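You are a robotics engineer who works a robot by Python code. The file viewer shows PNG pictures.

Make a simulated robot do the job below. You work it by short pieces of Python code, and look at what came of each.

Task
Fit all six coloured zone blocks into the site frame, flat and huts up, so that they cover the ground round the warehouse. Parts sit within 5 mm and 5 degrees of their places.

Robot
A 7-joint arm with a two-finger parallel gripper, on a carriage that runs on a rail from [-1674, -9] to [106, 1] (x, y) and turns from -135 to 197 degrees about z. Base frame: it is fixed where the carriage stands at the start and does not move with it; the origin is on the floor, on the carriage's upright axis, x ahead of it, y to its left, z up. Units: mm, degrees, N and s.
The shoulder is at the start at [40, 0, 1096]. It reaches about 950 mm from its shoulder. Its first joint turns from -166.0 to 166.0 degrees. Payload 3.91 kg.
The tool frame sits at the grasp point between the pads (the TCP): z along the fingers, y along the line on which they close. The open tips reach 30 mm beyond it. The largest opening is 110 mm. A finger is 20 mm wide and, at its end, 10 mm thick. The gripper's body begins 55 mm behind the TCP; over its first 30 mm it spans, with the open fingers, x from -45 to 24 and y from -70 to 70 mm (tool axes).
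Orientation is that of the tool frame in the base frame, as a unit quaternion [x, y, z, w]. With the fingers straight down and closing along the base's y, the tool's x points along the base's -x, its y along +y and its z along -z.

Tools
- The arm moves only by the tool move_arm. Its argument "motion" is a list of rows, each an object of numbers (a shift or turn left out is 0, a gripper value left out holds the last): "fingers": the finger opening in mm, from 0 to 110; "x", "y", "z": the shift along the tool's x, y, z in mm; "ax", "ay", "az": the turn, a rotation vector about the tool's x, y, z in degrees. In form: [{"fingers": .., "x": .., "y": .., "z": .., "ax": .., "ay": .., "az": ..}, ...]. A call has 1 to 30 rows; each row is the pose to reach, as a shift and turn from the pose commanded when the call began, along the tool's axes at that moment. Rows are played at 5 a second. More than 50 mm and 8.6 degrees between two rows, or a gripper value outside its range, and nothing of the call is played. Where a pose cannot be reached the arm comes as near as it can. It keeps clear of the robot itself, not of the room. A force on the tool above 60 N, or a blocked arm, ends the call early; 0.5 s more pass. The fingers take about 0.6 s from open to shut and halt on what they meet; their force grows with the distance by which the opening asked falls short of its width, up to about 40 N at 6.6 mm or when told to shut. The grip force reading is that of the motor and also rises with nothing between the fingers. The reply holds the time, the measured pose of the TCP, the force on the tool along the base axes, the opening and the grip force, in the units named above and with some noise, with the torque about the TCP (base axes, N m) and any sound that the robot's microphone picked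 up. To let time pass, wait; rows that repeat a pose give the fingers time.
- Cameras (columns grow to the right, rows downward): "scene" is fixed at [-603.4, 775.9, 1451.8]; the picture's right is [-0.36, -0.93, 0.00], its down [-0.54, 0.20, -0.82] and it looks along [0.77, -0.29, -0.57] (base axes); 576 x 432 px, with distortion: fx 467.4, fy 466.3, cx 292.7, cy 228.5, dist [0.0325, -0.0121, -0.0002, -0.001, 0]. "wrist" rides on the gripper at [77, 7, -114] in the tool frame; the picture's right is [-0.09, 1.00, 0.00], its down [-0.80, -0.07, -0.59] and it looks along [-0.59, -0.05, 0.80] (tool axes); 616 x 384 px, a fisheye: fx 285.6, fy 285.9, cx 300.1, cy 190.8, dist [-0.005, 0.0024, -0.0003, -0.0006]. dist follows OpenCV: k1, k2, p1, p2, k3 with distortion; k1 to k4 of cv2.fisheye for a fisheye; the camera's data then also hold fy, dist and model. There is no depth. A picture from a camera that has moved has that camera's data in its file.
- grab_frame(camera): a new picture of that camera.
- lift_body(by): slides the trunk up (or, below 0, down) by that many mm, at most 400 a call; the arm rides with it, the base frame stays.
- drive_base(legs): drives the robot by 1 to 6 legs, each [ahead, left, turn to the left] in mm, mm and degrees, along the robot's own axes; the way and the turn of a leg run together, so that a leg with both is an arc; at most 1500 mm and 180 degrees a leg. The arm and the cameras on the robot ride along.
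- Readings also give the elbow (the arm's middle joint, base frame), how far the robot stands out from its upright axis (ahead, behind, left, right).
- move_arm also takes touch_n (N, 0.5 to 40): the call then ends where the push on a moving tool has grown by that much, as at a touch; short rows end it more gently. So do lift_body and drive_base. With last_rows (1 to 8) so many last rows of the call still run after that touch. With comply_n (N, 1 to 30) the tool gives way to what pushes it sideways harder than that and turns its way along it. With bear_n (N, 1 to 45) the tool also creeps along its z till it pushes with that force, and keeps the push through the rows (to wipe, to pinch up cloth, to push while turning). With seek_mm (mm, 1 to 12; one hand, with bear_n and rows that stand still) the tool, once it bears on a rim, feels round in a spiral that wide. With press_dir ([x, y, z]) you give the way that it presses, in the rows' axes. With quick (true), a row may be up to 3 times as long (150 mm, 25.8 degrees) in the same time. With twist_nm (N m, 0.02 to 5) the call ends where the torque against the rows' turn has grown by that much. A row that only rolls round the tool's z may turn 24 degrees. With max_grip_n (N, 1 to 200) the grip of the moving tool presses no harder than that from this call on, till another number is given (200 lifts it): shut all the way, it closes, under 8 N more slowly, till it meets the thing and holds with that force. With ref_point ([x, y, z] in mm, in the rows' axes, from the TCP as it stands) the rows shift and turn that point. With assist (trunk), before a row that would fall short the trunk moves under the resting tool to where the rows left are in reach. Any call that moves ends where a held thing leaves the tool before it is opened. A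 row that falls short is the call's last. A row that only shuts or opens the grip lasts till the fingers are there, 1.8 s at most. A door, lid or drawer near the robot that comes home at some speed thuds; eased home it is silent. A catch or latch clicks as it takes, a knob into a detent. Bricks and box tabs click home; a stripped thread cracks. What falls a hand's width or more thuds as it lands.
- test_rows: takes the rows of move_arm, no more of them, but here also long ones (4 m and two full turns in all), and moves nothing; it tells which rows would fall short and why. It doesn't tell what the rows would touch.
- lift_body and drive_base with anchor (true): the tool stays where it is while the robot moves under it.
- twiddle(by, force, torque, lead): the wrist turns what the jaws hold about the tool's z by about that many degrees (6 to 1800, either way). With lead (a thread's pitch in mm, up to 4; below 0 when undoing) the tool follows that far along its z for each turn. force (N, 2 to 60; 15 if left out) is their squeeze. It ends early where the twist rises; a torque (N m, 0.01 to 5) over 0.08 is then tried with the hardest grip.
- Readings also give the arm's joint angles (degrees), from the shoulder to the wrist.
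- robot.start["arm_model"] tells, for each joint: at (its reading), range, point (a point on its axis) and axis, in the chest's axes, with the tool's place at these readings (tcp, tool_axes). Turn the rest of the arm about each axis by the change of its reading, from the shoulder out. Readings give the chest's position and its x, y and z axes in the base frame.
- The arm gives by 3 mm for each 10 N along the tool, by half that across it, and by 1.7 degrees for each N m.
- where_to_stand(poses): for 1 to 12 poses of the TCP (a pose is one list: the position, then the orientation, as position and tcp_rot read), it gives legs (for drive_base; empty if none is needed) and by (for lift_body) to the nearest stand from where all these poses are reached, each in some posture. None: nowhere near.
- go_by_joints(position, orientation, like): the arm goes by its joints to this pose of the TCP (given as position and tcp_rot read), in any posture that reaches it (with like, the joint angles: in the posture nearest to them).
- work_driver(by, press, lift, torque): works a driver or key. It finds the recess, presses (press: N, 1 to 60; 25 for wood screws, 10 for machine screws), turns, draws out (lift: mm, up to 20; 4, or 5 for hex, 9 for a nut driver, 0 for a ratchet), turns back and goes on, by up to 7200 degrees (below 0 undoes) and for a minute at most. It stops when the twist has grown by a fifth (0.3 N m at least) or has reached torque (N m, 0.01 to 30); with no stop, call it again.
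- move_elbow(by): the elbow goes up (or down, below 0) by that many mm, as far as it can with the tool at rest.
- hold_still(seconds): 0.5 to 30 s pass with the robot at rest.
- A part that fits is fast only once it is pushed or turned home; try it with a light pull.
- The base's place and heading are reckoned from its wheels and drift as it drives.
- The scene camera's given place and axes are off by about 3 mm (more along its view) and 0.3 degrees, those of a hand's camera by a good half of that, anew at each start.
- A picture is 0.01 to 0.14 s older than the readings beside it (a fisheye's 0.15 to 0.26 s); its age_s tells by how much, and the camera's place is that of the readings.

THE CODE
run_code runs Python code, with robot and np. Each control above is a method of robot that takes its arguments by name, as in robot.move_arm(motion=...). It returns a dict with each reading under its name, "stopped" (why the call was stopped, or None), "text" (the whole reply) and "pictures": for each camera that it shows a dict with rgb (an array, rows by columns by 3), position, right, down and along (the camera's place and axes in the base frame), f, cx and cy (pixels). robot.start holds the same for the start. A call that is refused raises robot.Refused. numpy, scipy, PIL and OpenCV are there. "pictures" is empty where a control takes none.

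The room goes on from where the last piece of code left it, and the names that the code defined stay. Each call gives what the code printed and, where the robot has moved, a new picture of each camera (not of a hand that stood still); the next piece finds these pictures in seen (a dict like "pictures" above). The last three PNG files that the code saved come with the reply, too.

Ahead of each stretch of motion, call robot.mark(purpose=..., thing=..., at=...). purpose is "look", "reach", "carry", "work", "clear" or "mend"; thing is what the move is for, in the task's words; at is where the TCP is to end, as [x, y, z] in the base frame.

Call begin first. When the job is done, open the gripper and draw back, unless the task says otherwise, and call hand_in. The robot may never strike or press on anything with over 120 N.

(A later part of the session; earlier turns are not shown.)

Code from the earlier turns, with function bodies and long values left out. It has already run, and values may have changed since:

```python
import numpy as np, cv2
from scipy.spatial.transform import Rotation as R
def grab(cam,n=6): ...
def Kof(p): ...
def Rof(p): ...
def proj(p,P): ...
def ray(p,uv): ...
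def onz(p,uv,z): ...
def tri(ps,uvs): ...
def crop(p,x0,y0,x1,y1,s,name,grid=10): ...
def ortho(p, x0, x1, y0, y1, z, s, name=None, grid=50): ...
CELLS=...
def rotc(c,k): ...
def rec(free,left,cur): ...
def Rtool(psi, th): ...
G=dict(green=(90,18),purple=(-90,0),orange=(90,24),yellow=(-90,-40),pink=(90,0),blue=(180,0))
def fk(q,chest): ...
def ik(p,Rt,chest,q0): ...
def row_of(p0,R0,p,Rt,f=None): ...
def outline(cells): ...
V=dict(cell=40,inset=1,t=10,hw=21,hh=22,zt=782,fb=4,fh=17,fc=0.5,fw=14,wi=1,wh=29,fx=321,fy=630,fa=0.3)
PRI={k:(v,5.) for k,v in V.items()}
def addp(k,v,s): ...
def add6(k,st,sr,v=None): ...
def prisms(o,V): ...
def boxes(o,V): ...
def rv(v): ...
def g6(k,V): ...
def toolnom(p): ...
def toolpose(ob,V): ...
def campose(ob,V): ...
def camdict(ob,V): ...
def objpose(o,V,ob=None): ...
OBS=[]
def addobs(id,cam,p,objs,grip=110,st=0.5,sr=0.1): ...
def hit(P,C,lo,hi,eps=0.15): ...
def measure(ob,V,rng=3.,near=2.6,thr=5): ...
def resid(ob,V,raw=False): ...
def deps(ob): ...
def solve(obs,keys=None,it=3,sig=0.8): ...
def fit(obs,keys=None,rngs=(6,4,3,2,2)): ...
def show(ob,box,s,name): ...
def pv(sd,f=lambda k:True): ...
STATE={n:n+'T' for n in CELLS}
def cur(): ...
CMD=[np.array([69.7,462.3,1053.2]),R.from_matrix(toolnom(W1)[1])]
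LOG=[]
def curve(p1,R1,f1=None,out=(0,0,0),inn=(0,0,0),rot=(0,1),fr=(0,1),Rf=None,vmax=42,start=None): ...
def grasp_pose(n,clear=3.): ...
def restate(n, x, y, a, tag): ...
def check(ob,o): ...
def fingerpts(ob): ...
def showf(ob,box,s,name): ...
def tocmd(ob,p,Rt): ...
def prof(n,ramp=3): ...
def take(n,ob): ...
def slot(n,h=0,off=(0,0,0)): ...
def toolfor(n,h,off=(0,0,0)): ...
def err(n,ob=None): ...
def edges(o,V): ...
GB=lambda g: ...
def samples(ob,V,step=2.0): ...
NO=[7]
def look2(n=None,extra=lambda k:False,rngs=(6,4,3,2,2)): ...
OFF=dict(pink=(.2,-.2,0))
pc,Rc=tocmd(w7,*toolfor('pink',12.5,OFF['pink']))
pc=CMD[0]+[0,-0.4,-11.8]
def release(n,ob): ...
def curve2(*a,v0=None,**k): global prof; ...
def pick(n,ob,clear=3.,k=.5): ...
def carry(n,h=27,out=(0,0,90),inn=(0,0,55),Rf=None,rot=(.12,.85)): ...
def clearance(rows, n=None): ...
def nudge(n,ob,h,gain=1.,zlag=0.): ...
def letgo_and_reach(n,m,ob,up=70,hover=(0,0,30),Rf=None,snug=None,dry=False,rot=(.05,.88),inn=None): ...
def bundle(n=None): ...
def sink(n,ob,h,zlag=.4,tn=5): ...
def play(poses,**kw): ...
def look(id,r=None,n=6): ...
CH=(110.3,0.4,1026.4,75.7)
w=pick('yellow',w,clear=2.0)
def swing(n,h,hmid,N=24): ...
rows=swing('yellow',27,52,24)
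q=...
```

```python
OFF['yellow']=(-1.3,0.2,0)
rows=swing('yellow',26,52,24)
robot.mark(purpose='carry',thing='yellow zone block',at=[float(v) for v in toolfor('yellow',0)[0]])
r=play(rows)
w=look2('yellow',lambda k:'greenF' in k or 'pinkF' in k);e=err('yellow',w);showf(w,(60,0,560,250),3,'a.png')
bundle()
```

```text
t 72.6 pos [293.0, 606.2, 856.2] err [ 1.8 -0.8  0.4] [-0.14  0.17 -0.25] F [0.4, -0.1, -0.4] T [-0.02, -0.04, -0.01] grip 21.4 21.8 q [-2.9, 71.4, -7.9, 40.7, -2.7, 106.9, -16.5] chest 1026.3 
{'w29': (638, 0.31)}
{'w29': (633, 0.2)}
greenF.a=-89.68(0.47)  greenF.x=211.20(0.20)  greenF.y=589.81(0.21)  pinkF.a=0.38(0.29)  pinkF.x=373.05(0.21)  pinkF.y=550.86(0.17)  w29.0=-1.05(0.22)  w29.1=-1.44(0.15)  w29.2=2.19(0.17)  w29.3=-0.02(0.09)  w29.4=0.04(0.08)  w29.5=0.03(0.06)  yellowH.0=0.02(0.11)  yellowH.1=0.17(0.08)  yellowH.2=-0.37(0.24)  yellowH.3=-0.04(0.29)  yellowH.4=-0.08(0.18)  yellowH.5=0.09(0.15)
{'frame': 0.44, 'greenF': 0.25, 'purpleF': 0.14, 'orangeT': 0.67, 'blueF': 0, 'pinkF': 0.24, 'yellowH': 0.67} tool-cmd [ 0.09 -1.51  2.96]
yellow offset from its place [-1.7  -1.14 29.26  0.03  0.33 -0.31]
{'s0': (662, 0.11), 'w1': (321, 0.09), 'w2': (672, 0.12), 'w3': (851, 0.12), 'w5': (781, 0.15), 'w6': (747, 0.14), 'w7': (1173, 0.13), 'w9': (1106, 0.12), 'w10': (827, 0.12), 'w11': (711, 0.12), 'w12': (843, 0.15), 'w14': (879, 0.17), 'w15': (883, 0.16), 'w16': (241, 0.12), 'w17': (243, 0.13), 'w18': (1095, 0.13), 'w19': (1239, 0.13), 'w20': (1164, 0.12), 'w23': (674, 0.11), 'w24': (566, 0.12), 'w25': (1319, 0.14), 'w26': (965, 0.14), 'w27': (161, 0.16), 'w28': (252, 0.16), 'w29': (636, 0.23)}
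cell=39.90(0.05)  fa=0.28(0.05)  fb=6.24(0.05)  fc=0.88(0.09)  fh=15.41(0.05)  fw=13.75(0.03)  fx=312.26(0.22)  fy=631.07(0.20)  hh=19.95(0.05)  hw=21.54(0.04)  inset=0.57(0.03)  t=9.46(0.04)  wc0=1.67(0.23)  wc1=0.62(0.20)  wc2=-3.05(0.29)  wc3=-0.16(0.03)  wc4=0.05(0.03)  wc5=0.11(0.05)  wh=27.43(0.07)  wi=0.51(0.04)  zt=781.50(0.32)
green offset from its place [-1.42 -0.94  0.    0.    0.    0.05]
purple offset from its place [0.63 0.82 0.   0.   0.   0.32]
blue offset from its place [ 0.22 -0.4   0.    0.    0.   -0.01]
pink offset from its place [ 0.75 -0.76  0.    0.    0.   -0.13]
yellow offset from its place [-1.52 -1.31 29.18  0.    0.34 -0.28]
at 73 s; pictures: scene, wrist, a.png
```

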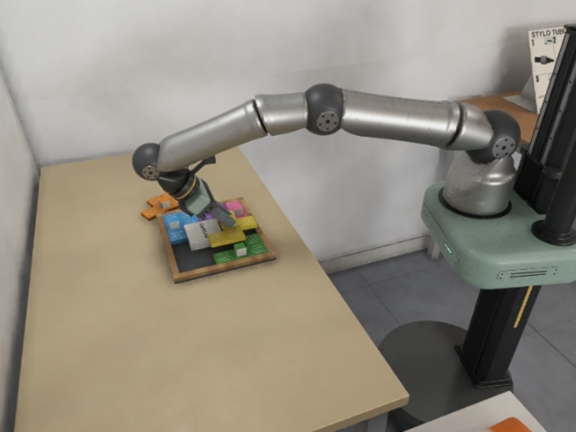

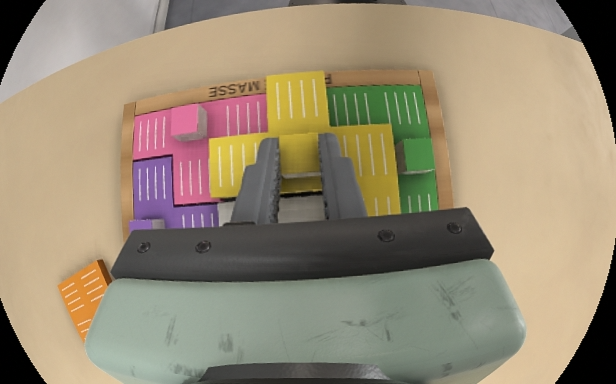

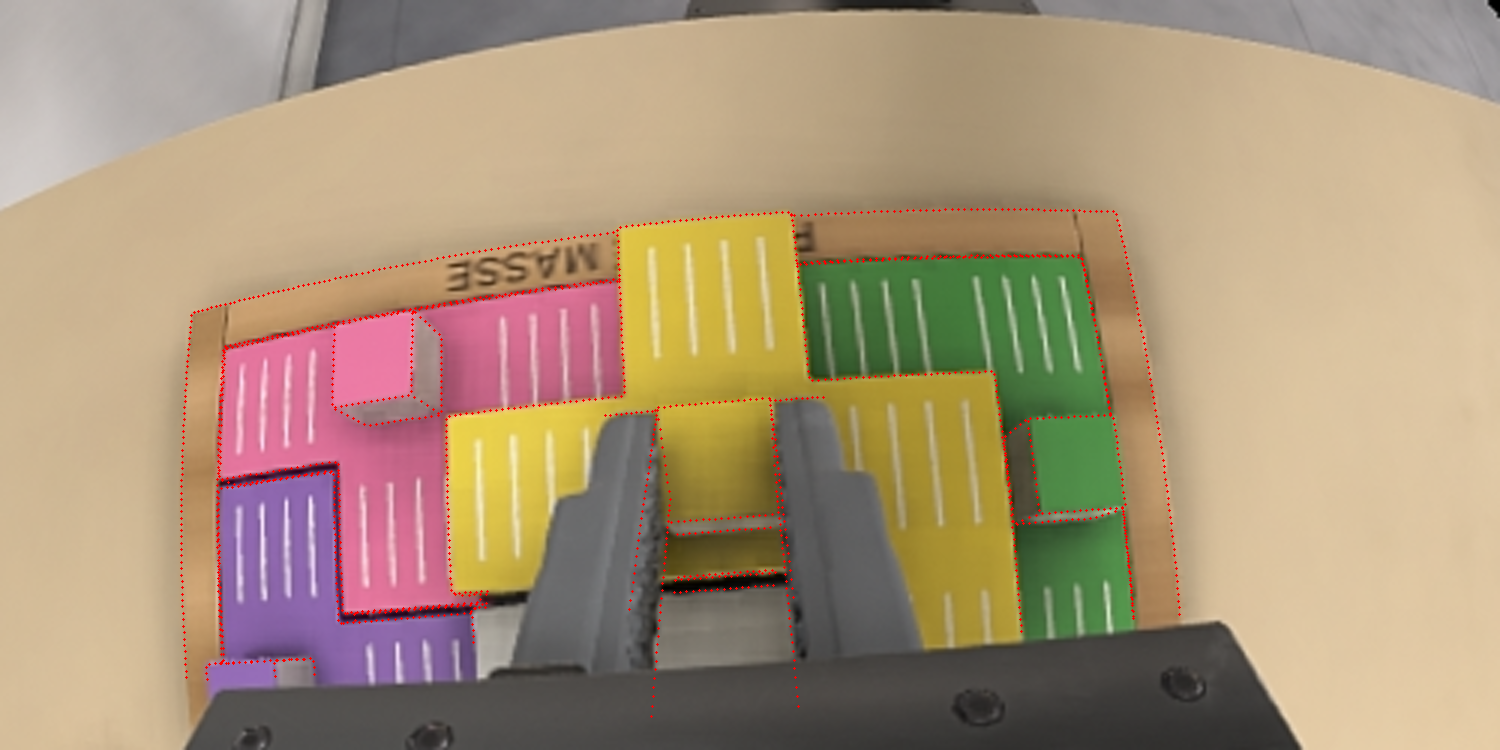

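```python
OFF['yellow']=(-.6,-.3,0)
r=sink('yellow',w,12,zlag=1.2)
w=look2('yellow',lambda k:'greenF' in k);e=err('yellow',w);err('green')
OFF['yellow']=(-.5,.25,0)
if not r['stopped'] and np.abs(e[:2]-OFF['yellow'][:2]).max()<1.4 and e[2]>10.5:
    r=sink('yellow',w,-.3)
    w=look2();e=err('yellow',w)
crop(w['p'],160,40,460,230,5,'a.png',grid=0);
```

```text
sink [  0.59   1.01 -15.98] [-0.   -0.17  0.22]
t 74.1 pos [292.4, 609.1, 840.3] err [0.6 1.1 0.5] [-0.18  0.04 -0.11] F [-0.8, -0.6, -0.2] T [0.01, 0.01, -0.05] grip 21.4 22.1 q [-3.2, 73.2, -7.9, 39.7, -3.0, 106.1, -16.3] chest 1026.3 
{'w30': (694, 0.19)}
{'w30': (682, 0.17)}
greenF.a=-89.70(0.44)  greenF.x=211.48(0.14)  greenF.y=589.98(0.19)  w30.0=0.61(0.13)  w30.1=0.47(0.13)  w30.2=0.18(0.12)  w30.3=-0.05(0.08)  w30.4=0.06(0.06)  w30.5=0.03(0.04)  yellowH.0=-0.01(0.09)  yellowH.1=0.18(0.09)  yellowH.2=-0.01(0.20)  yellowH.3=-0.08(0.30)  yellowH.4=0.05(0.18)  yellowH.5=0.01(0.17)
{'frame': 0.42, 'greenF': 0.32, 'purpleF': 0.14, 'orangeT': 0.9, 'blueF': 0, 'pinkF': 0.27, 'yellowH': 0.66} tool-cmd [-0.55 -0.14  2.01]
yellow offset from its place [-1.39  0.93 12.22 -0.24 -0.02  0.11]
green offset from its place [-1.21 -0.7   0.    0.    0.    0.02]
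sink [  0.61  -0.32 -12.06] [ 0.12  0.01 -0.09]
t 75.5 pos [292.1, 606.2, 829.4] err [-0.3 -1.4  1.6] [-0.3   0.02 -0.02] F [-0.1, -1.5, 1.8] T [0.06, 0.03, 0.02] grip 21.4 22.0 q [-3.1, 74.1, -7.9, 39.6, -2.9, 105.2, -16.3] chest 1026.4 
{'w31': (671, 0.24)}
{'w31': (694, 0.19)}
w31.0=0.55(0.09)  w31.1=-0.44(0.08)  w31.2=0.71(0.10)  w31.3=-0.00(0.07)  w31.4=0.03(0.05)  w31.5=-0.03(0.03)
{'frame': 0.4, 'greenF': 0.28, 'purpleF': 0.2, 'orangeT': 0.74, 'blueF': 0, 'pinkF': 0.35, 'yellowH': 0.38} tool-cmd [-0.07 -0.54  2.69]
yellow offset from its place [-0.37  0.23  0.83 -0.2   0.06  0.09]
at 76 s; pictures: scene, wrist, a.png
```

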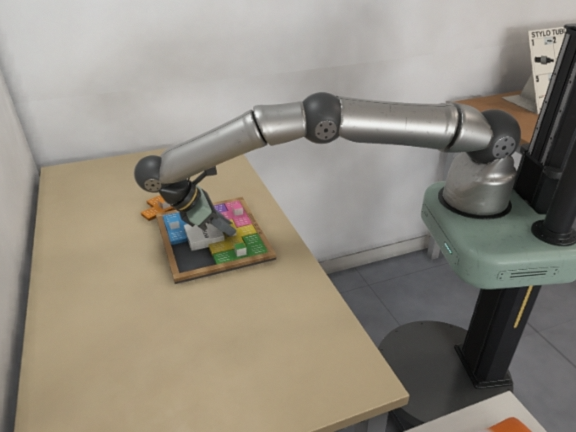

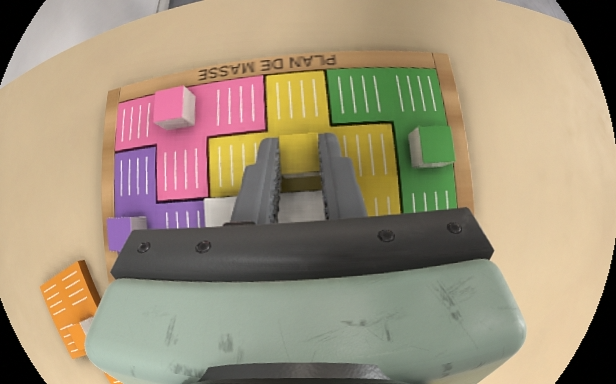

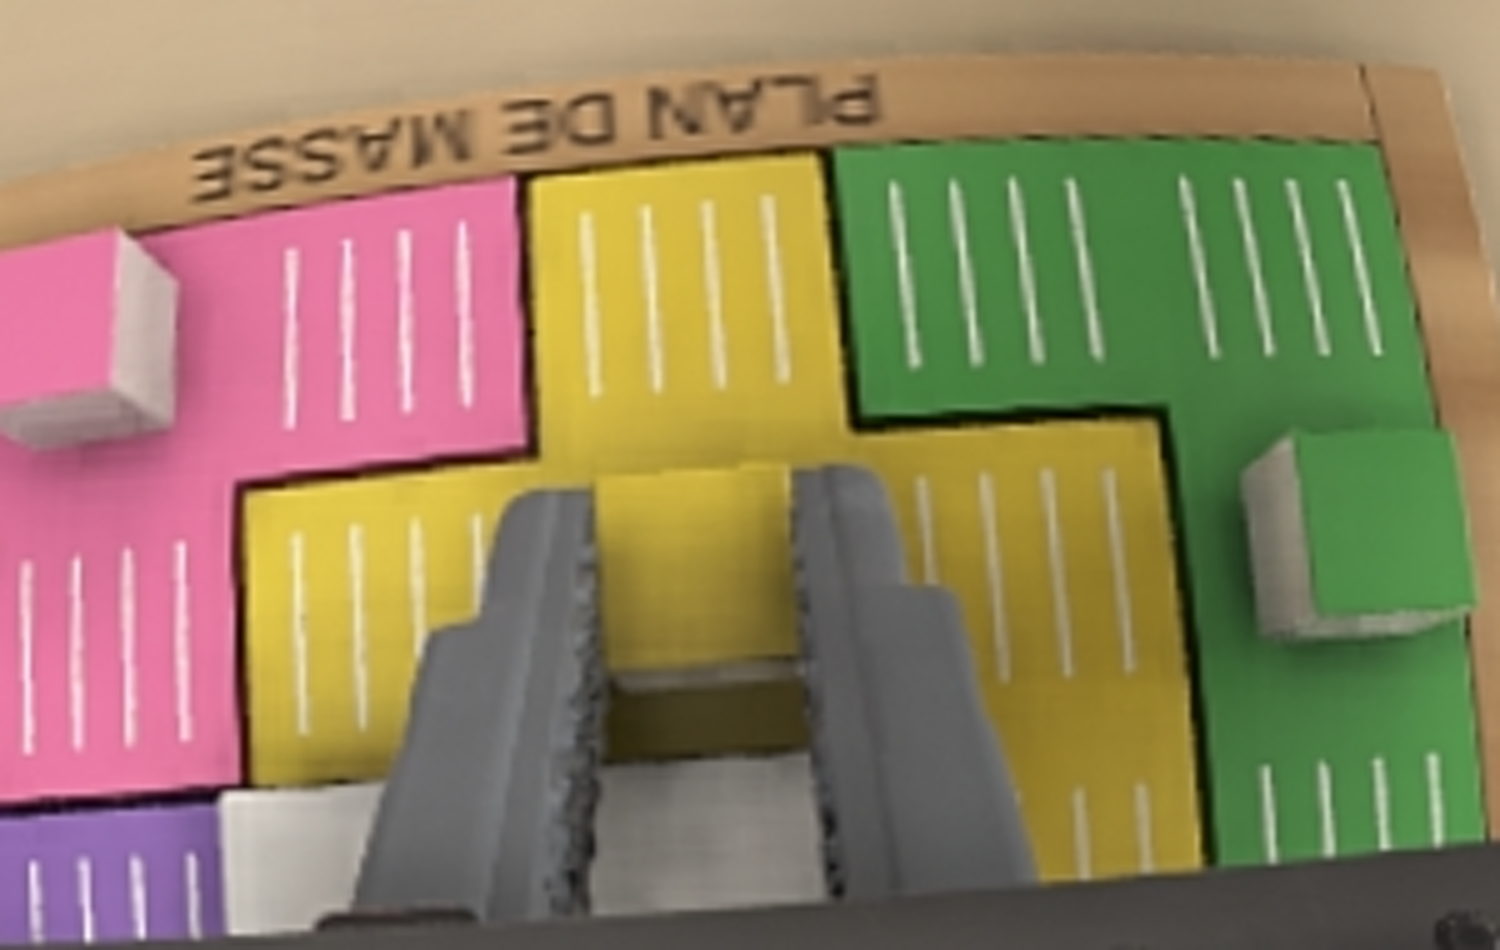

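```python
r=letgo_and_reach('yellow','orange',w,up=65,snug=[0,-1.0,0.2],rot=(.03,.9))
w=look2('orange',lambda k:'F.' in k);showf(w,(150,0,616,260),3,'a.png')
for m in('pink','purple','blue','yellow','green'): err(m)
```

```text
14 every row is in reach [[11], [21], [25], [28], [35], [40], [38], [42], [44], [36], [29], [23], [17], [17]]
t 76.2 pos [293.2, 606.4, 828.2] err [ 0.8 -0.2  0.2] [-0.33 -0.1   0.11] F [-0.2, -0.2, -0.5] T [-0.02, 0.02, -0.02] grip 33.1 0.0 q [-3.0, 74.0, -7.9, 39.8, -3.0, 105.1, -16.4] chest 1026.2 
t 79.2 pos [486.3, 710.6, 854.8] err [-0.3  0.3 -0.6] [ 0.02 -0.18 -0.45] F [0.3, 0.1, -0.8] T [0.03, 0.01, -0.01] grip 43.3 0.1 q [23.8, 68.1, 12.1, 43.1, 10.5, 56.5, -62.7] chest 1026.3 
{'w32': (1089, 0.14)}
{'w32': (1172, 0.12)}
blueF.a=-89.52(0.31)  blueF.x=372.27(0.19)  blueF.y=711.03(0.22)  greenF.a=-89.68(0.50)  greenF.x=211.52(0.60)  greenF.y=589.60(0.60)  orangeT.a=23.18(0.10)  orangeT.x=482.72(0.09)  orangeT.y=718.99(0.21)  pinkF.a=0.46(0.50)  pinkF.x=373.57(0.60)  pinkF.y=551.12(0.60)  purpleF.a=-179.58(0.38)  purpleF.x=412.75(0.13)  purpleF.y=631.93(0.18)  w32.0=-0.91(0.07)  w32.1=0.45(0.23)  w32.2=3.87(0.12)  w32.3=0.10(0.05)  w32.4=0.11(0.03)  w32.5=0.01(0.06)  yellowF.a=-179.65(0.46)  yellowF.x=292.20(0.38)  yellowF.y=590.66(0.31)
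{'frame': 0.7, 'greenF': 0, 'purpleF': 0.29, 'orangeT': 0.75, 'blueF': 0.31, 'pinkF': 0, 'yellowF': 0.17} tool-cmd [-0.67  0.07  3.81]
pink offset from its place [ 1.07 -0.43  0.    0.    0.    0.18]
purple offset from its place [0.73 0.38 0.   0.   0.   0.14]
blue offset from its place [ 0.53 -0.13  0.    0.    0.    0.2 ]
yellow offset from its place [-0.3  -0.41  0.    0.    0.    0.07]
green offset from its place [-1.18 -1.07  0.    0.    0.    0.05]
at 79 s; pictures: scene, wrist, a.png
```

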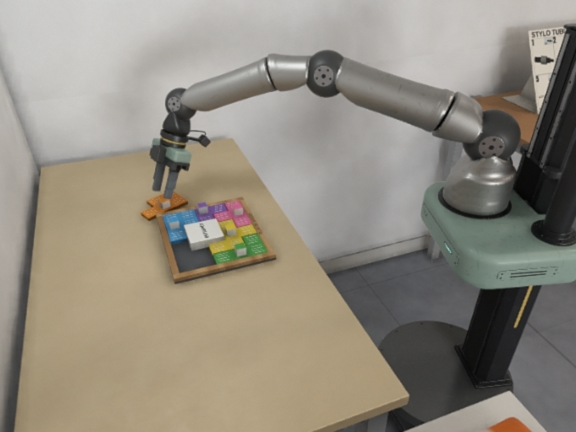

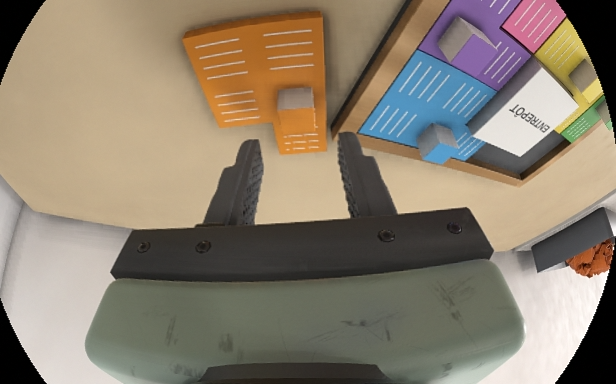

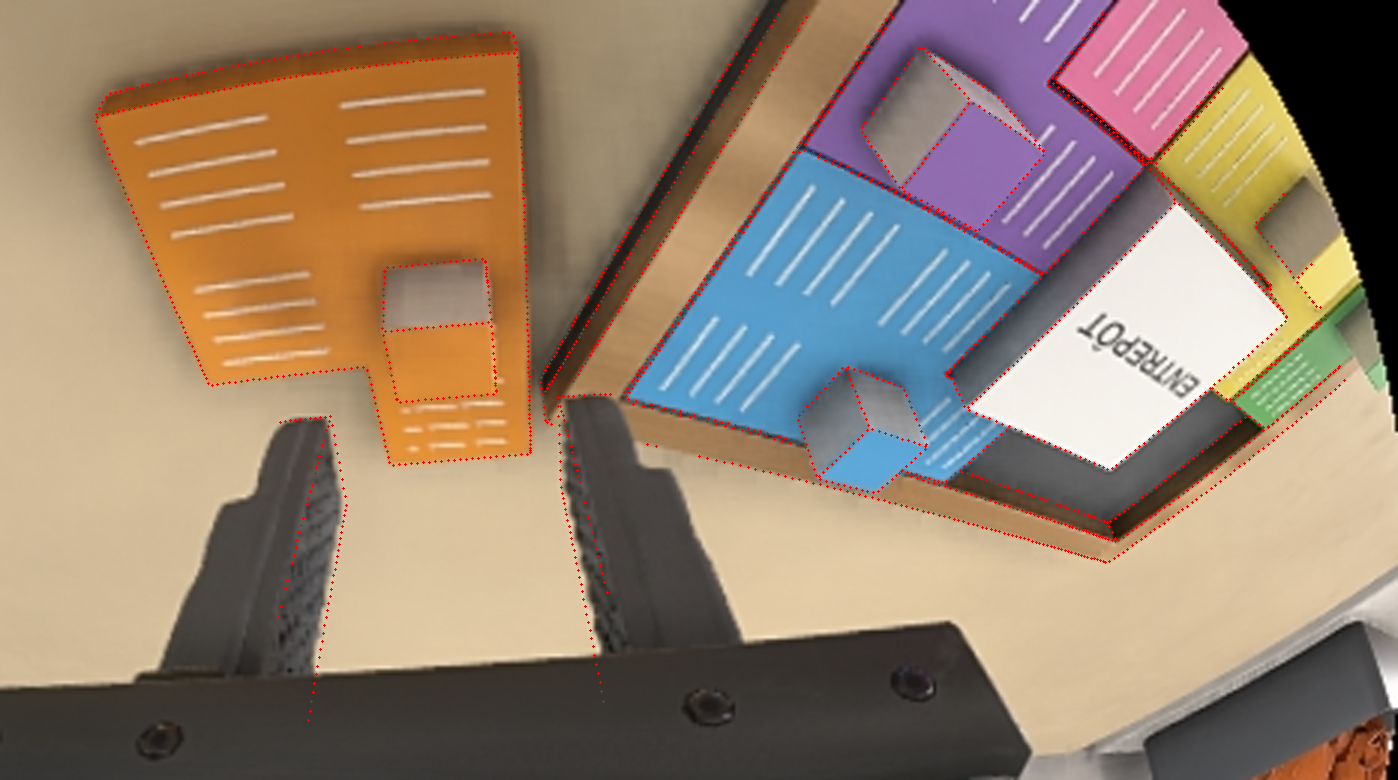

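```python
pg,Rg=grasp_pose('orange',2.5);c=clearance([(pg+[0,0,6],Rg,37),(pg,Rg,33)]);print(c);assert min(x[0] for x in c)>=4
w=pick('orange',w,clear=2.5);showf(w,(130,10,440,240),4,'b.png')
OFF['orange']=(-.8,1.2,0)
pc,Rc=toolfor('orange',26,OFF['orange'])
rows=[(CMD[0]+[0,0,7],CMD[1],None),(CMD[0]+[0,0,22],CMD[1],None)]
rows+=curve2(pc,Rc,None,out=(0,0,65),inn=(0,0,55),rot=(.05,.88),start=(rows[-1][0],rows[-1][1],0),v0=.5)
print(len(rows),robot.test_rows(motion=[row_of(CMD[0],CMD[1],*q) for q in rows])['text'],clearance(rows,'orange'))
q=np.array(LOG[-1][2]['joint angles'])
for p_,R_,_ in rows[::3]+rows[-1:]: q,e=ik(p_,R_,CH,q);print(p_.round(0),q.round(0),round(e,1))
```

```text
[[8], [3]]
Traceback (most recent call last):
  File "code47", line 2, in <module>
    pg,Rg=grasp_pose('orange',2.5);c=clearance([(pg+[0,0,6],Rg,37),(pg,Rg,33)]);print(c);assert min(x[0] for x in c)>=4
                                                                                                ^^^^^^^^^^^^^^^^^^^^^^^
AssertionError
at 79 s; pictures: none, as the robot has not moved
```

```python
STATE['orange']='orangeH';c=clearance([(pg+[0,0,6],Rg,37),(pg,Rg,33)]);STATE['orange']='orangeT';print(c);assert min(x[0] for x in c)>=4
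w=pick('orange',w,clear=2.5);showf(w,(130,10,440,240),4,'b.png')
OFF['orange']=(-.8,1.2,0)
pc,Rc=toolfor('orange',26,OFF['orange'])
rows=[(CMD[0]+[0,0,7],CMD[1],None),(CMD[0]+[0,0,22],CMD[1],None)]
rows+=curve2(pc,Rc,None,out=(0,0,65),inn=(0,0,55),rot=(.05,.88),start=(rows[-1][0],rows[-1][1],0),v0=.5)
print(len(rows),robot.test_rows(motion=[row_of(CMD[0],CMD[1],*q) for q in rows])['text'],clearance(rows,'orange'))
q=np.array(LOG[-1][2]['joint angles'])
for p_,R_,_ in rows[::3]+rows[-1:]: q,e=ik(p_,R_,CH,q);print(p_.round(0),q.round(0),round(e,1))
```

```text
[[11], [9]]
t 81.0 pos [487.5, 709.2, 824.9] err [ 0.8 -1.3 -0. ] [ 0.11 -0.01 -0.32] F [-0.4, -0.1, 1.3] T [0.04, 0.01, 0.02] grip 21.1 21.7 q [24.1, 70.7, 12.5, 42.9, 10.7, 54.4, -63.9] chest 1026.3 
{'w33': (1163, 0.17)}
in hand [ 9.57  0.44 43.61]
{'w33': (1169, 0.16)}
orangeH.0=-0.08(0.09)  orangeH.1=-0.22(0.10)  orangeH.2=0.23(0.20)  orangeH.3=0.02(0.19)  orangeH.4=-0.10(0.11)  orangeH.5=0.01(0.09)  w33.0=-1.13(0.09)  w33.1=0.50(0.11)  w33.2=-0.93(0.15)  w33.3=0.12(0.05)  w33.4=0.09(0.03)  w33.5=-0.09(0.04)
0.8461538461538461 tool-cmd [0.37 0.11 0.66]
20 every row is in reach [[4, 17], [7, 27], [18, 35], [26, 40], [34, 46], [29, 53], [33, 52], [33, 46], [34, 46], [36, 48], [37, 49], [36, 49], [34, 55], [31, 52], [29, 48], [31, 43], [24, 39], [13, 34], [6, 27], [5, 27]]
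[487. 710. 832.] [ 20.  70.   0.  43.  24.  56. -69.] 0.0
[478. 710. 867.] [ 18.  63.  -0.  50.  22.  52. -59.] 0.0
[438. 711. 887.] [ 13.  54.  -0.  65.  12.  38. -26.] 0.0
[379. 711. 897.] [ 5. 50. -0. 73. -9. 34. 19.] 0.0
[317. 711. 895.] [ -3.  50.  -0.  73. -25.  43.  61.] 0.0
[266. 711. 883.] [ -9.  54.  -0.  66. -28.  56.  89.] 0.0
[242. 711. 858.] [-11.  58.  -0.  62. -28.  61. 101.] 0.0
[242. 711. 858.] [-11.  58.  -0.  62. -28.  61. 101.] 0.0
at 81 s; pictures: scene, wrist, b.png
```

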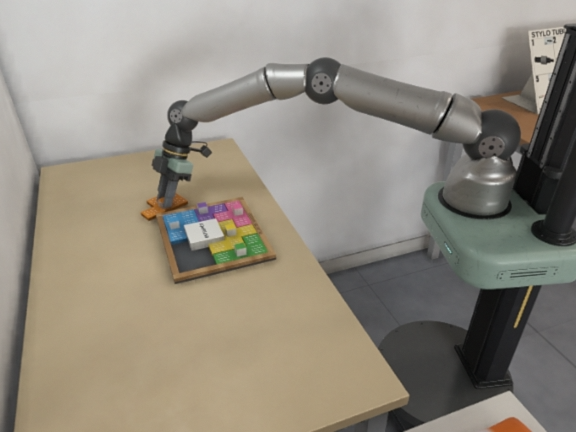

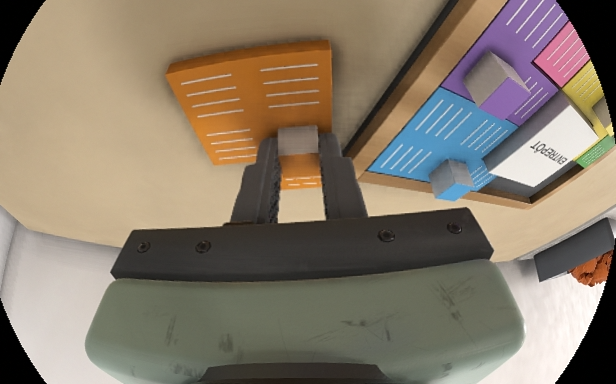

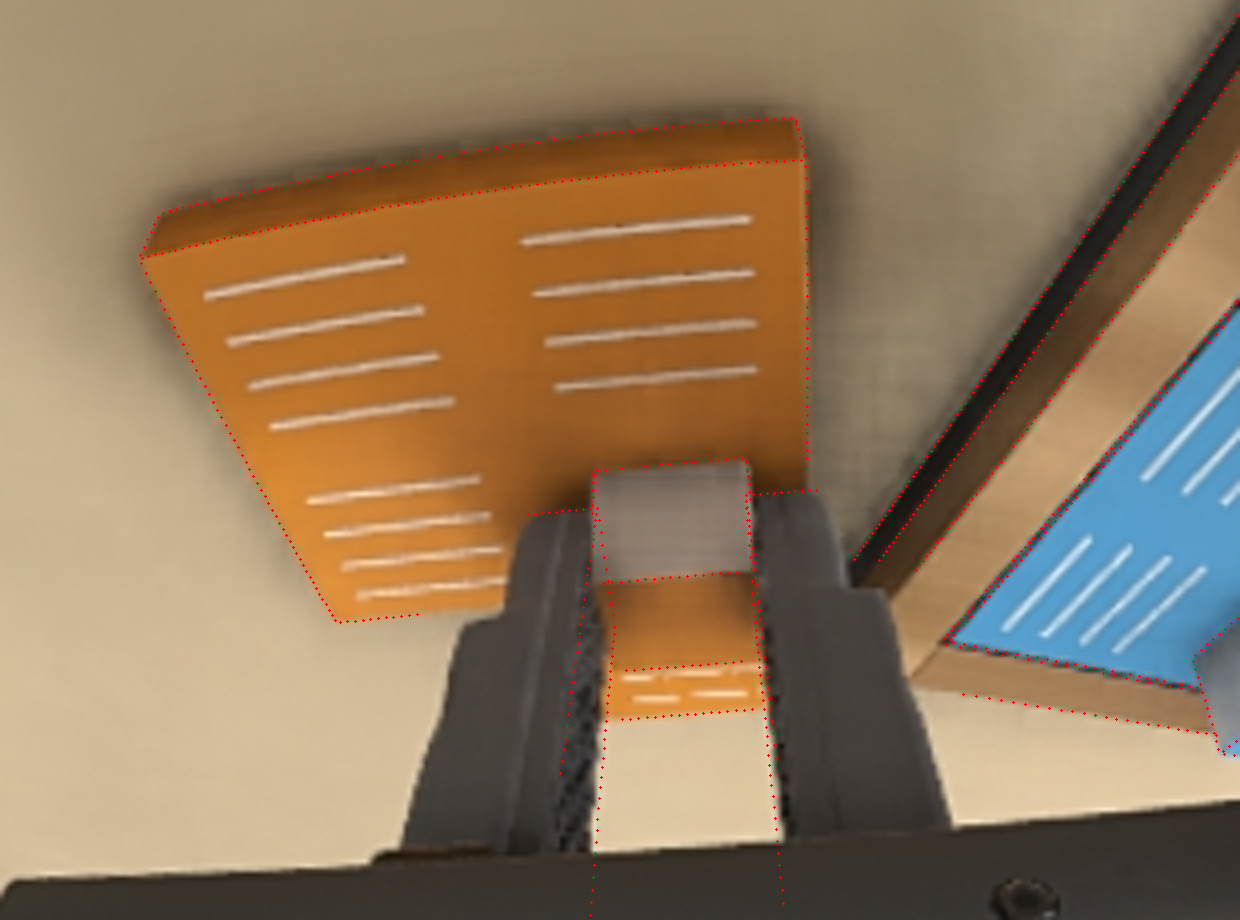

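```python
robot.mark(purpose='carry',thing='orange zone block',at=[float(v) for v in toolfor('orange',0)[0]])
r=play(rows)
w=look2('orange');e=err('orange',w)
OBS[:]=[o for o in OBS if o['id'] not in('w2','w3','w16','w17','w27','w28')]
bundle();showf(w,(40,0,500,250),3,'a.png')
```

```text
t 85.2 pos [242.1, 711.2, 858.4] err [ 0.2 -0.2  0.8] [0.08 0.07 0.  ] F [-1.1, 0.6, -1.1] T [0.01, 0.01, 0.03] grip 21.1 22.0 q [-31.6, 65.7, -44.3, 62.2, 18.0, 59.0, 76.7] chest 1025.4 
{'w34': (1022, 0.27)}
{'w34': (1028, 0.17)}
orangeH.0=0.04(0.10)  orangeH.1=-0.13(0.10)  orangeH.2=0.12(0.19)  orangeH.3=-0.23(0.19)  orangeH.4=0.13(0.12)  orangeH.5=0.01(0.09)  w34.0=-0.27(0.10)  w34.1=-0.53(0.11)  w34.2=2.15(0.15)  w34.3=-0.02(0.06)  w34.4=-0.09(0.06)  w34.5=-0.02(0.04)
{'frame': 0.6, 'greenF': 0.28, 'purpleF': 0, 'orangeH': 0.81, 'blueF': 0.21, 'pinkF': 0.19, 'yellowF': 0.28} tool-cmd [ 1.54 -0.37  4.15]
orange offset from its place [ 0.71  0.98 30.23  0.29  0.06  0.25]
{'s0': (662, 0.12), 'w1': (328, 0.1), 'w5': (780, 0.16), 'w6': (749, 0.14), 'w7': (1173, 0.13), 'w9': (1097, 0.12), 'w10': (824, 0.12), 'w11': (712, 0.12), 'w12': (847, 0.15), 'w14': (883, 0.16), 'w15': (874, 0.16), 'w18': (1092, 0.13), 'w19': (1236, 0.14), 'w20': (1164, 0.12), 'w23': (673, 0.11), 'w24': (566, 0.12), 'w25': (1320, 0.14), 'w26': (964, 0.15), 'w29': (635, 0.2), 'w30': (681, 0.17), 'w31': (726, 0.17), 'w32': (1170, 0.12), 'w33': (1158, 0.15), 'w34': (1023, 0.16)}
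cell=39.89(0.05)  fa=0.30(0.05)  fb=6.21(0.04)  fc=0.94(0.08)  fh=15.45(0.05)  fw=13.74(0.03)  fx=312.17(0.20)  fy=630.97(0.19)  hh=19.92(0.04)  hw=21.59(0.04)  inset=0.56(0.03)  t=9.52(0.04)  wc0=1.69(0.22)  wc1=0.57(0.20)  wc2=-2.98(0.28)  wc3=-0.16(0.03)  wc4=0.02(0.03)  wc5=0.09(0.05)  wh=27.50(0.07)  wi=0.51(0.04)  zt=781.20(0.29)
green offset from its place [-1.19 -0.84  0.    0.    0.   -0.31]
purple offset from its place [0.71 0.57 0.   0.   0.   0.09]
orange offset from its place [ 0.83  1.08 30.04  0.14 -0.08  0.17]
blue offset from its place [0.43 0.02 0.   0.   0.   0.34]
pink offset from its place [ 0.8  -0.81  0.    0.    0.   -0.05]
yellow offset from its place [-0.35 -0.2   0.    0.    0.    0.15]
at 85 s; pictures: scene, wrist, a.png
```

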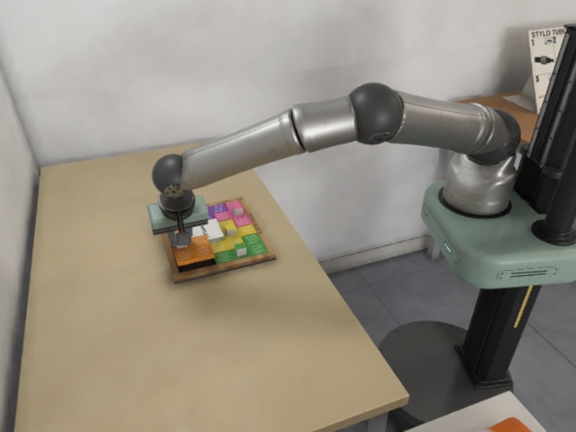

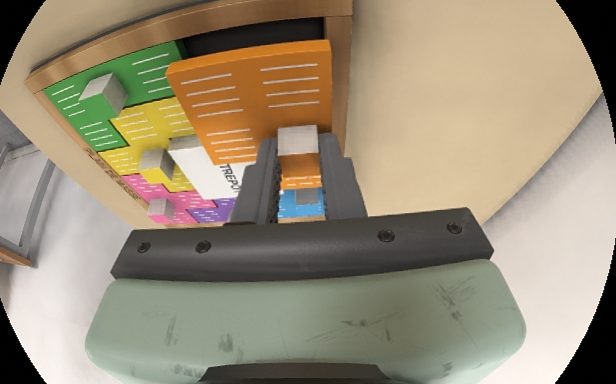

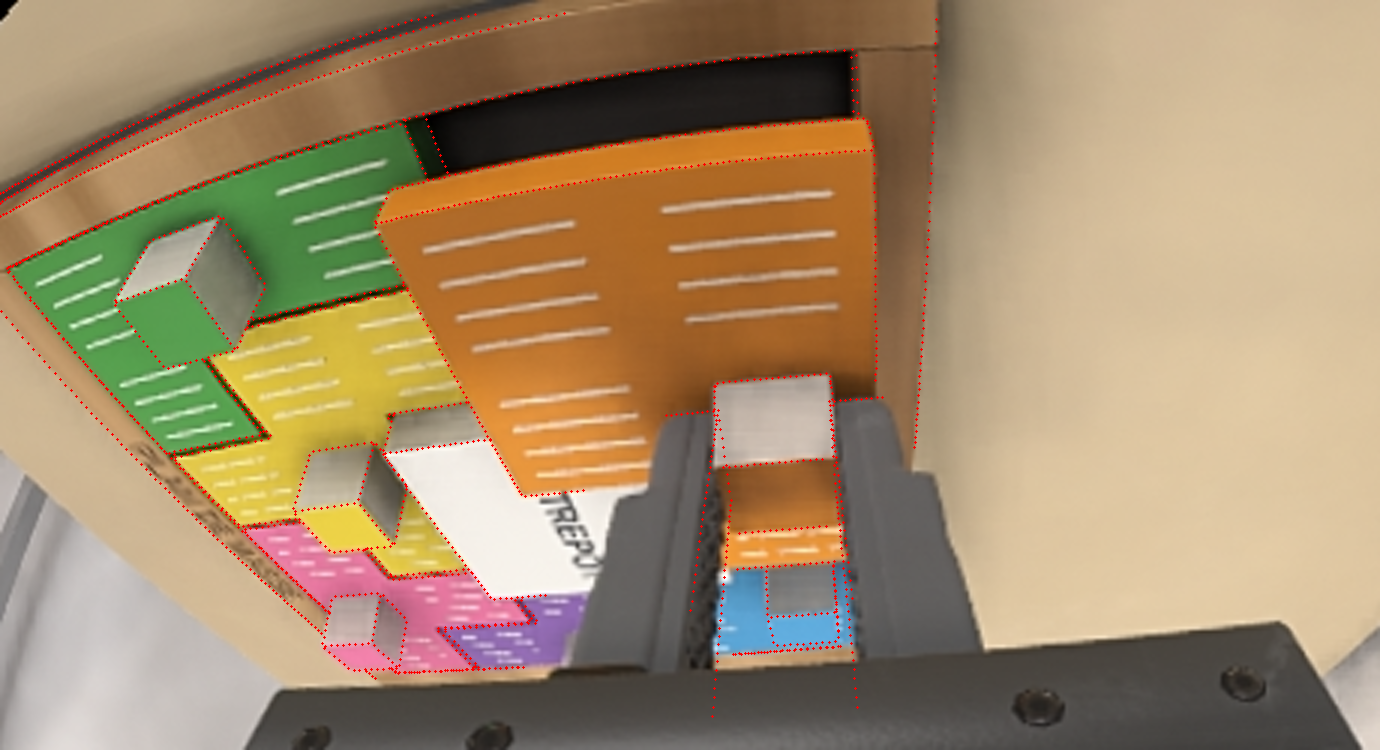

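```python
OFF['orange']=(-.4,.4,0)
r=sink('orange',w,12,zlag=2.0)
w=look2('orange');e=err('orange',w)
OFF['orange']=(.3,-.3,0)
if not r['stopped'] and np.abs(e[:2]-OFF['orange'][:2]).max()<1.5 and e[2]>10.5:
    r=sink('orange',w,-.3)
    w=look2();e=err('orange',w)
crop(w['p'],60,0,400,230,4,'a.png',grid=0);
```

```text
sink [ -1.17  -0.55 -16.03] [-0.07  0.04 -0.14]
t 86.8 pos [241.1, 710.7, 841.9] err [ 0.4 -0.2  0.3] [ 0.11 -0.08 -0.22] F [0.2, 0.2, -0.4] T [0.03, 0.0, -0.02] grip 21.1 21.8 q [-31.6, 67.0, -43.9, 62.4, 18.4, 58.0, 77.6] chest 1025.4 
{'w35': (1157, 0.34)}
{'w35': (1126, 0.14)}
orangeH.0=0.05(0.11)  orangeH.1=-0.23(0.13)  orangeH.2=0.08(0.21)  orangeH.3=-0.15(0.24)  orangeH.4=-0.18(0.15)  orangeH.5=0.02(0.11)  w35.0=1.21(0.08)  w35.1=-0.32(0.10)  w35.2=1.20(0.14)  w35.3=-0.06(0.06)  w35.4=-0.02(0.05)  w35.5=-0.04(0.04)
{'frame': 0.65, 'greenF': 0.21, 'purpleF': 0, 'orangeH': 0.62, 'blueF': 0.62, 'pinkF': 0.16, 'yellowF': 0.31} tool-cmd [ 1.08 -0.71  1.95]
orange offset from its place [-9.200e-01  1.000e-02  1.234e+01  1.700e-01 -1.300e-01 -3.300e-01]
sink [  1.19  -0.4  -12.22] [-0.08  0.07  0.26]
t 88.3 pos [243.3, 710.4, 831.8] err [ 1.4 -0.1  2.4] [ 0.12 -0.14 -0.15] F [-0.6, 1.1, 1.4] T [-0.08, 0.07, -0.03] grip 21.1 22.3 q [-31.4, 67.7, -43.5, 62.7, 18.5, 56.8, 77.4] chest 1025.5 
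{'w36': (1052, 0.29)}
{'w36': (1065, 0.13)}
w36.0=1.30(0.07)  w36.1=-1.27(0.09)  w36.2=1.15(0.12)  w36.3=-0.09(0.05)  w36.4=-0.03(0.05)  w36.5=0.00(0.03)
{'frame': 0.69, 'greenF': 0.18, 'purpleF': 0, 'orangeH': 0.53, 'blueF': 0.34, 'pinkF': 0.12, 'yellowF': 0.3} tool-cmd [ 1.31 -1.06  2.64]
orange offset from its place [ 0.44 -0.67  0.8   0.17 -0.06  0.04]
at 88 s; pictures: scene, wrist, a.png
```

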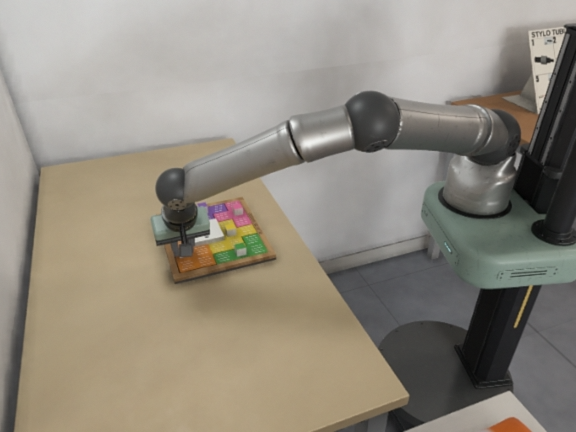

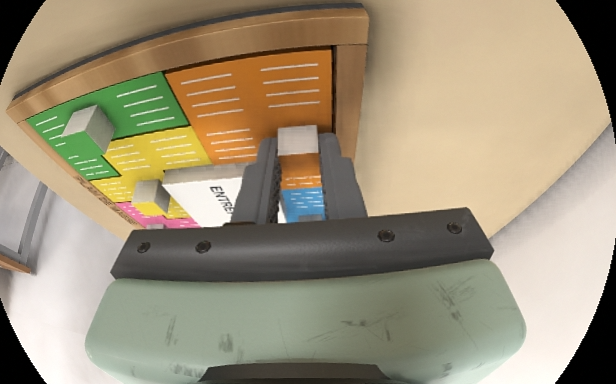

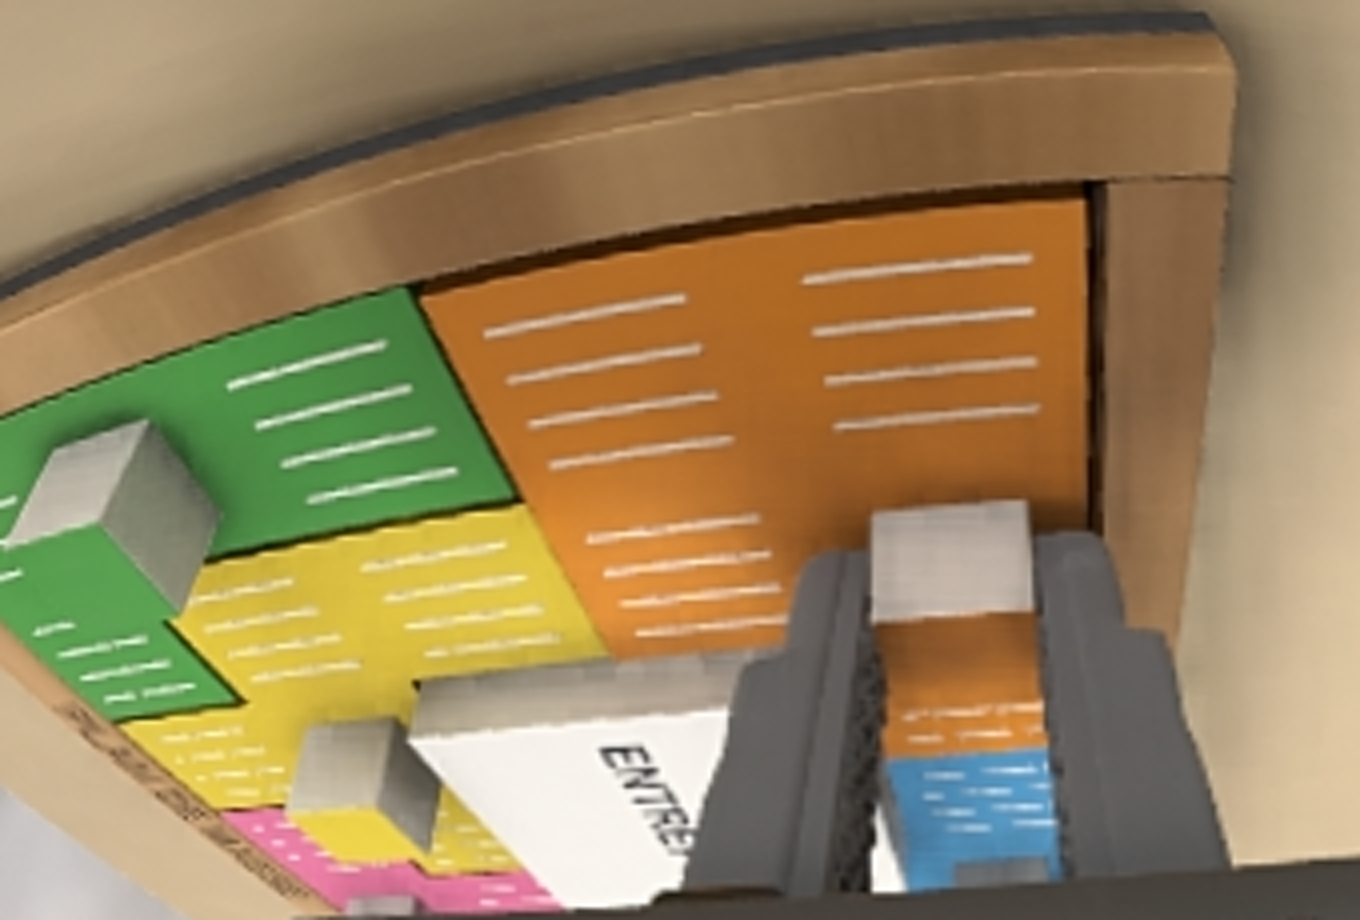

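```python
pe=np.array([320,540,1000.])
robot.mark(purpose='clear',thing='orange zone block',at=[float(v) for v in pe])
rows=[(CMD[0]+[0,0,8],CMD[1],34),(CMD[0]+[0,0,24],CMD[1],38)]
rows+=curve2(pe,Rtool(0,0),110,out=(0,0,70),rot=(.05,.95),fr=(.1,.8),start=rows[-1],v0=.5)
tr=robot.test_rows(motion=[row_of(CMD[0],CMD[1],*q) for q in rows])['text'];print(tr,clearance(rows));assert tr.startswith('every')
r=play([(CMD[0],CMD[1],33)]);release('orange',w)
r=play(rows)
for m in CELLS:
    for k in 'xya': PRI[m+'F.'+k]=(V[m+'F.'+k],3)
NO[0]+=1;w=look('w%d'%NO[0])
for i in range(6): PRI[w['id']+'.%d'%i]=(0,5 if i<3 else 1)
fit([w],lambda k:k.startswith(w['id']+'.'),(8,6,5,4,3));fit([w],lambda k:k.startswith(w['id']+'.') or 'F.' in k,(3,2,2))
for m in CELLS: err(m)
showf(w,(250,0,550,230),4,'a.png');crop(w['p'],250,0,550,230,4,'b.png',grid=0)
S9=grab('scene',8);crop(S9,140,180,290,295,8,'c.png',grid=0);
```

```text
every row is in reach [[9], [23], [40], [64], [83], [102], [125], [141], [151], [153], [153]]
t 88.8 pos [242.9, 709.4, 829.1] err [ 1.  -1.1 -0.3] [ 0.01 -0.15 -0.17] F [-0.1, 0.6, 0.4] T [0.0, 0.01, 0.02] grip 33.1 0.1 q [-31.3, 67.8, -43.4, 62.7, 18.5, 56.8, 77.4] chest 1025.4 
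t 91.3 pos [321.3, 540.1, 1001.8] err [1.3 0.1 1.8] [ 0.11  0.11 -0.23] F [-0.5, 0.4, -0.6] T [-0.03, 0.0, 0.03] grip 109.9 0.1 q [-21.6, 32.5, -41.4, 92.0, 23.4, 64.3, 50.4] chest 1025.3 
{'w37': (437, 0.17)}
{'w37': (437, 0.15)}
green offset from its place [-1.19 -0.84  0.    0.    0.   -0.31]
purple offset from its place [ 0.84  0.49  0.    0.    0.   -0.02]
orange offset from its place [ 0.7  -0.91  0.    0.    0.    0.19]
blue offset from its place [ 0.29 -0.03  0.    0.    0.    0.57]
pink offset from its place [ 0.92 -0.72  0.    0.    0.    0.64]
yellow offset from its place [-0.05 -0.26  0.    0.    0.   -0.27]
at 91 s; pictures: scene, wrist, a.png, b.png, c.png
```

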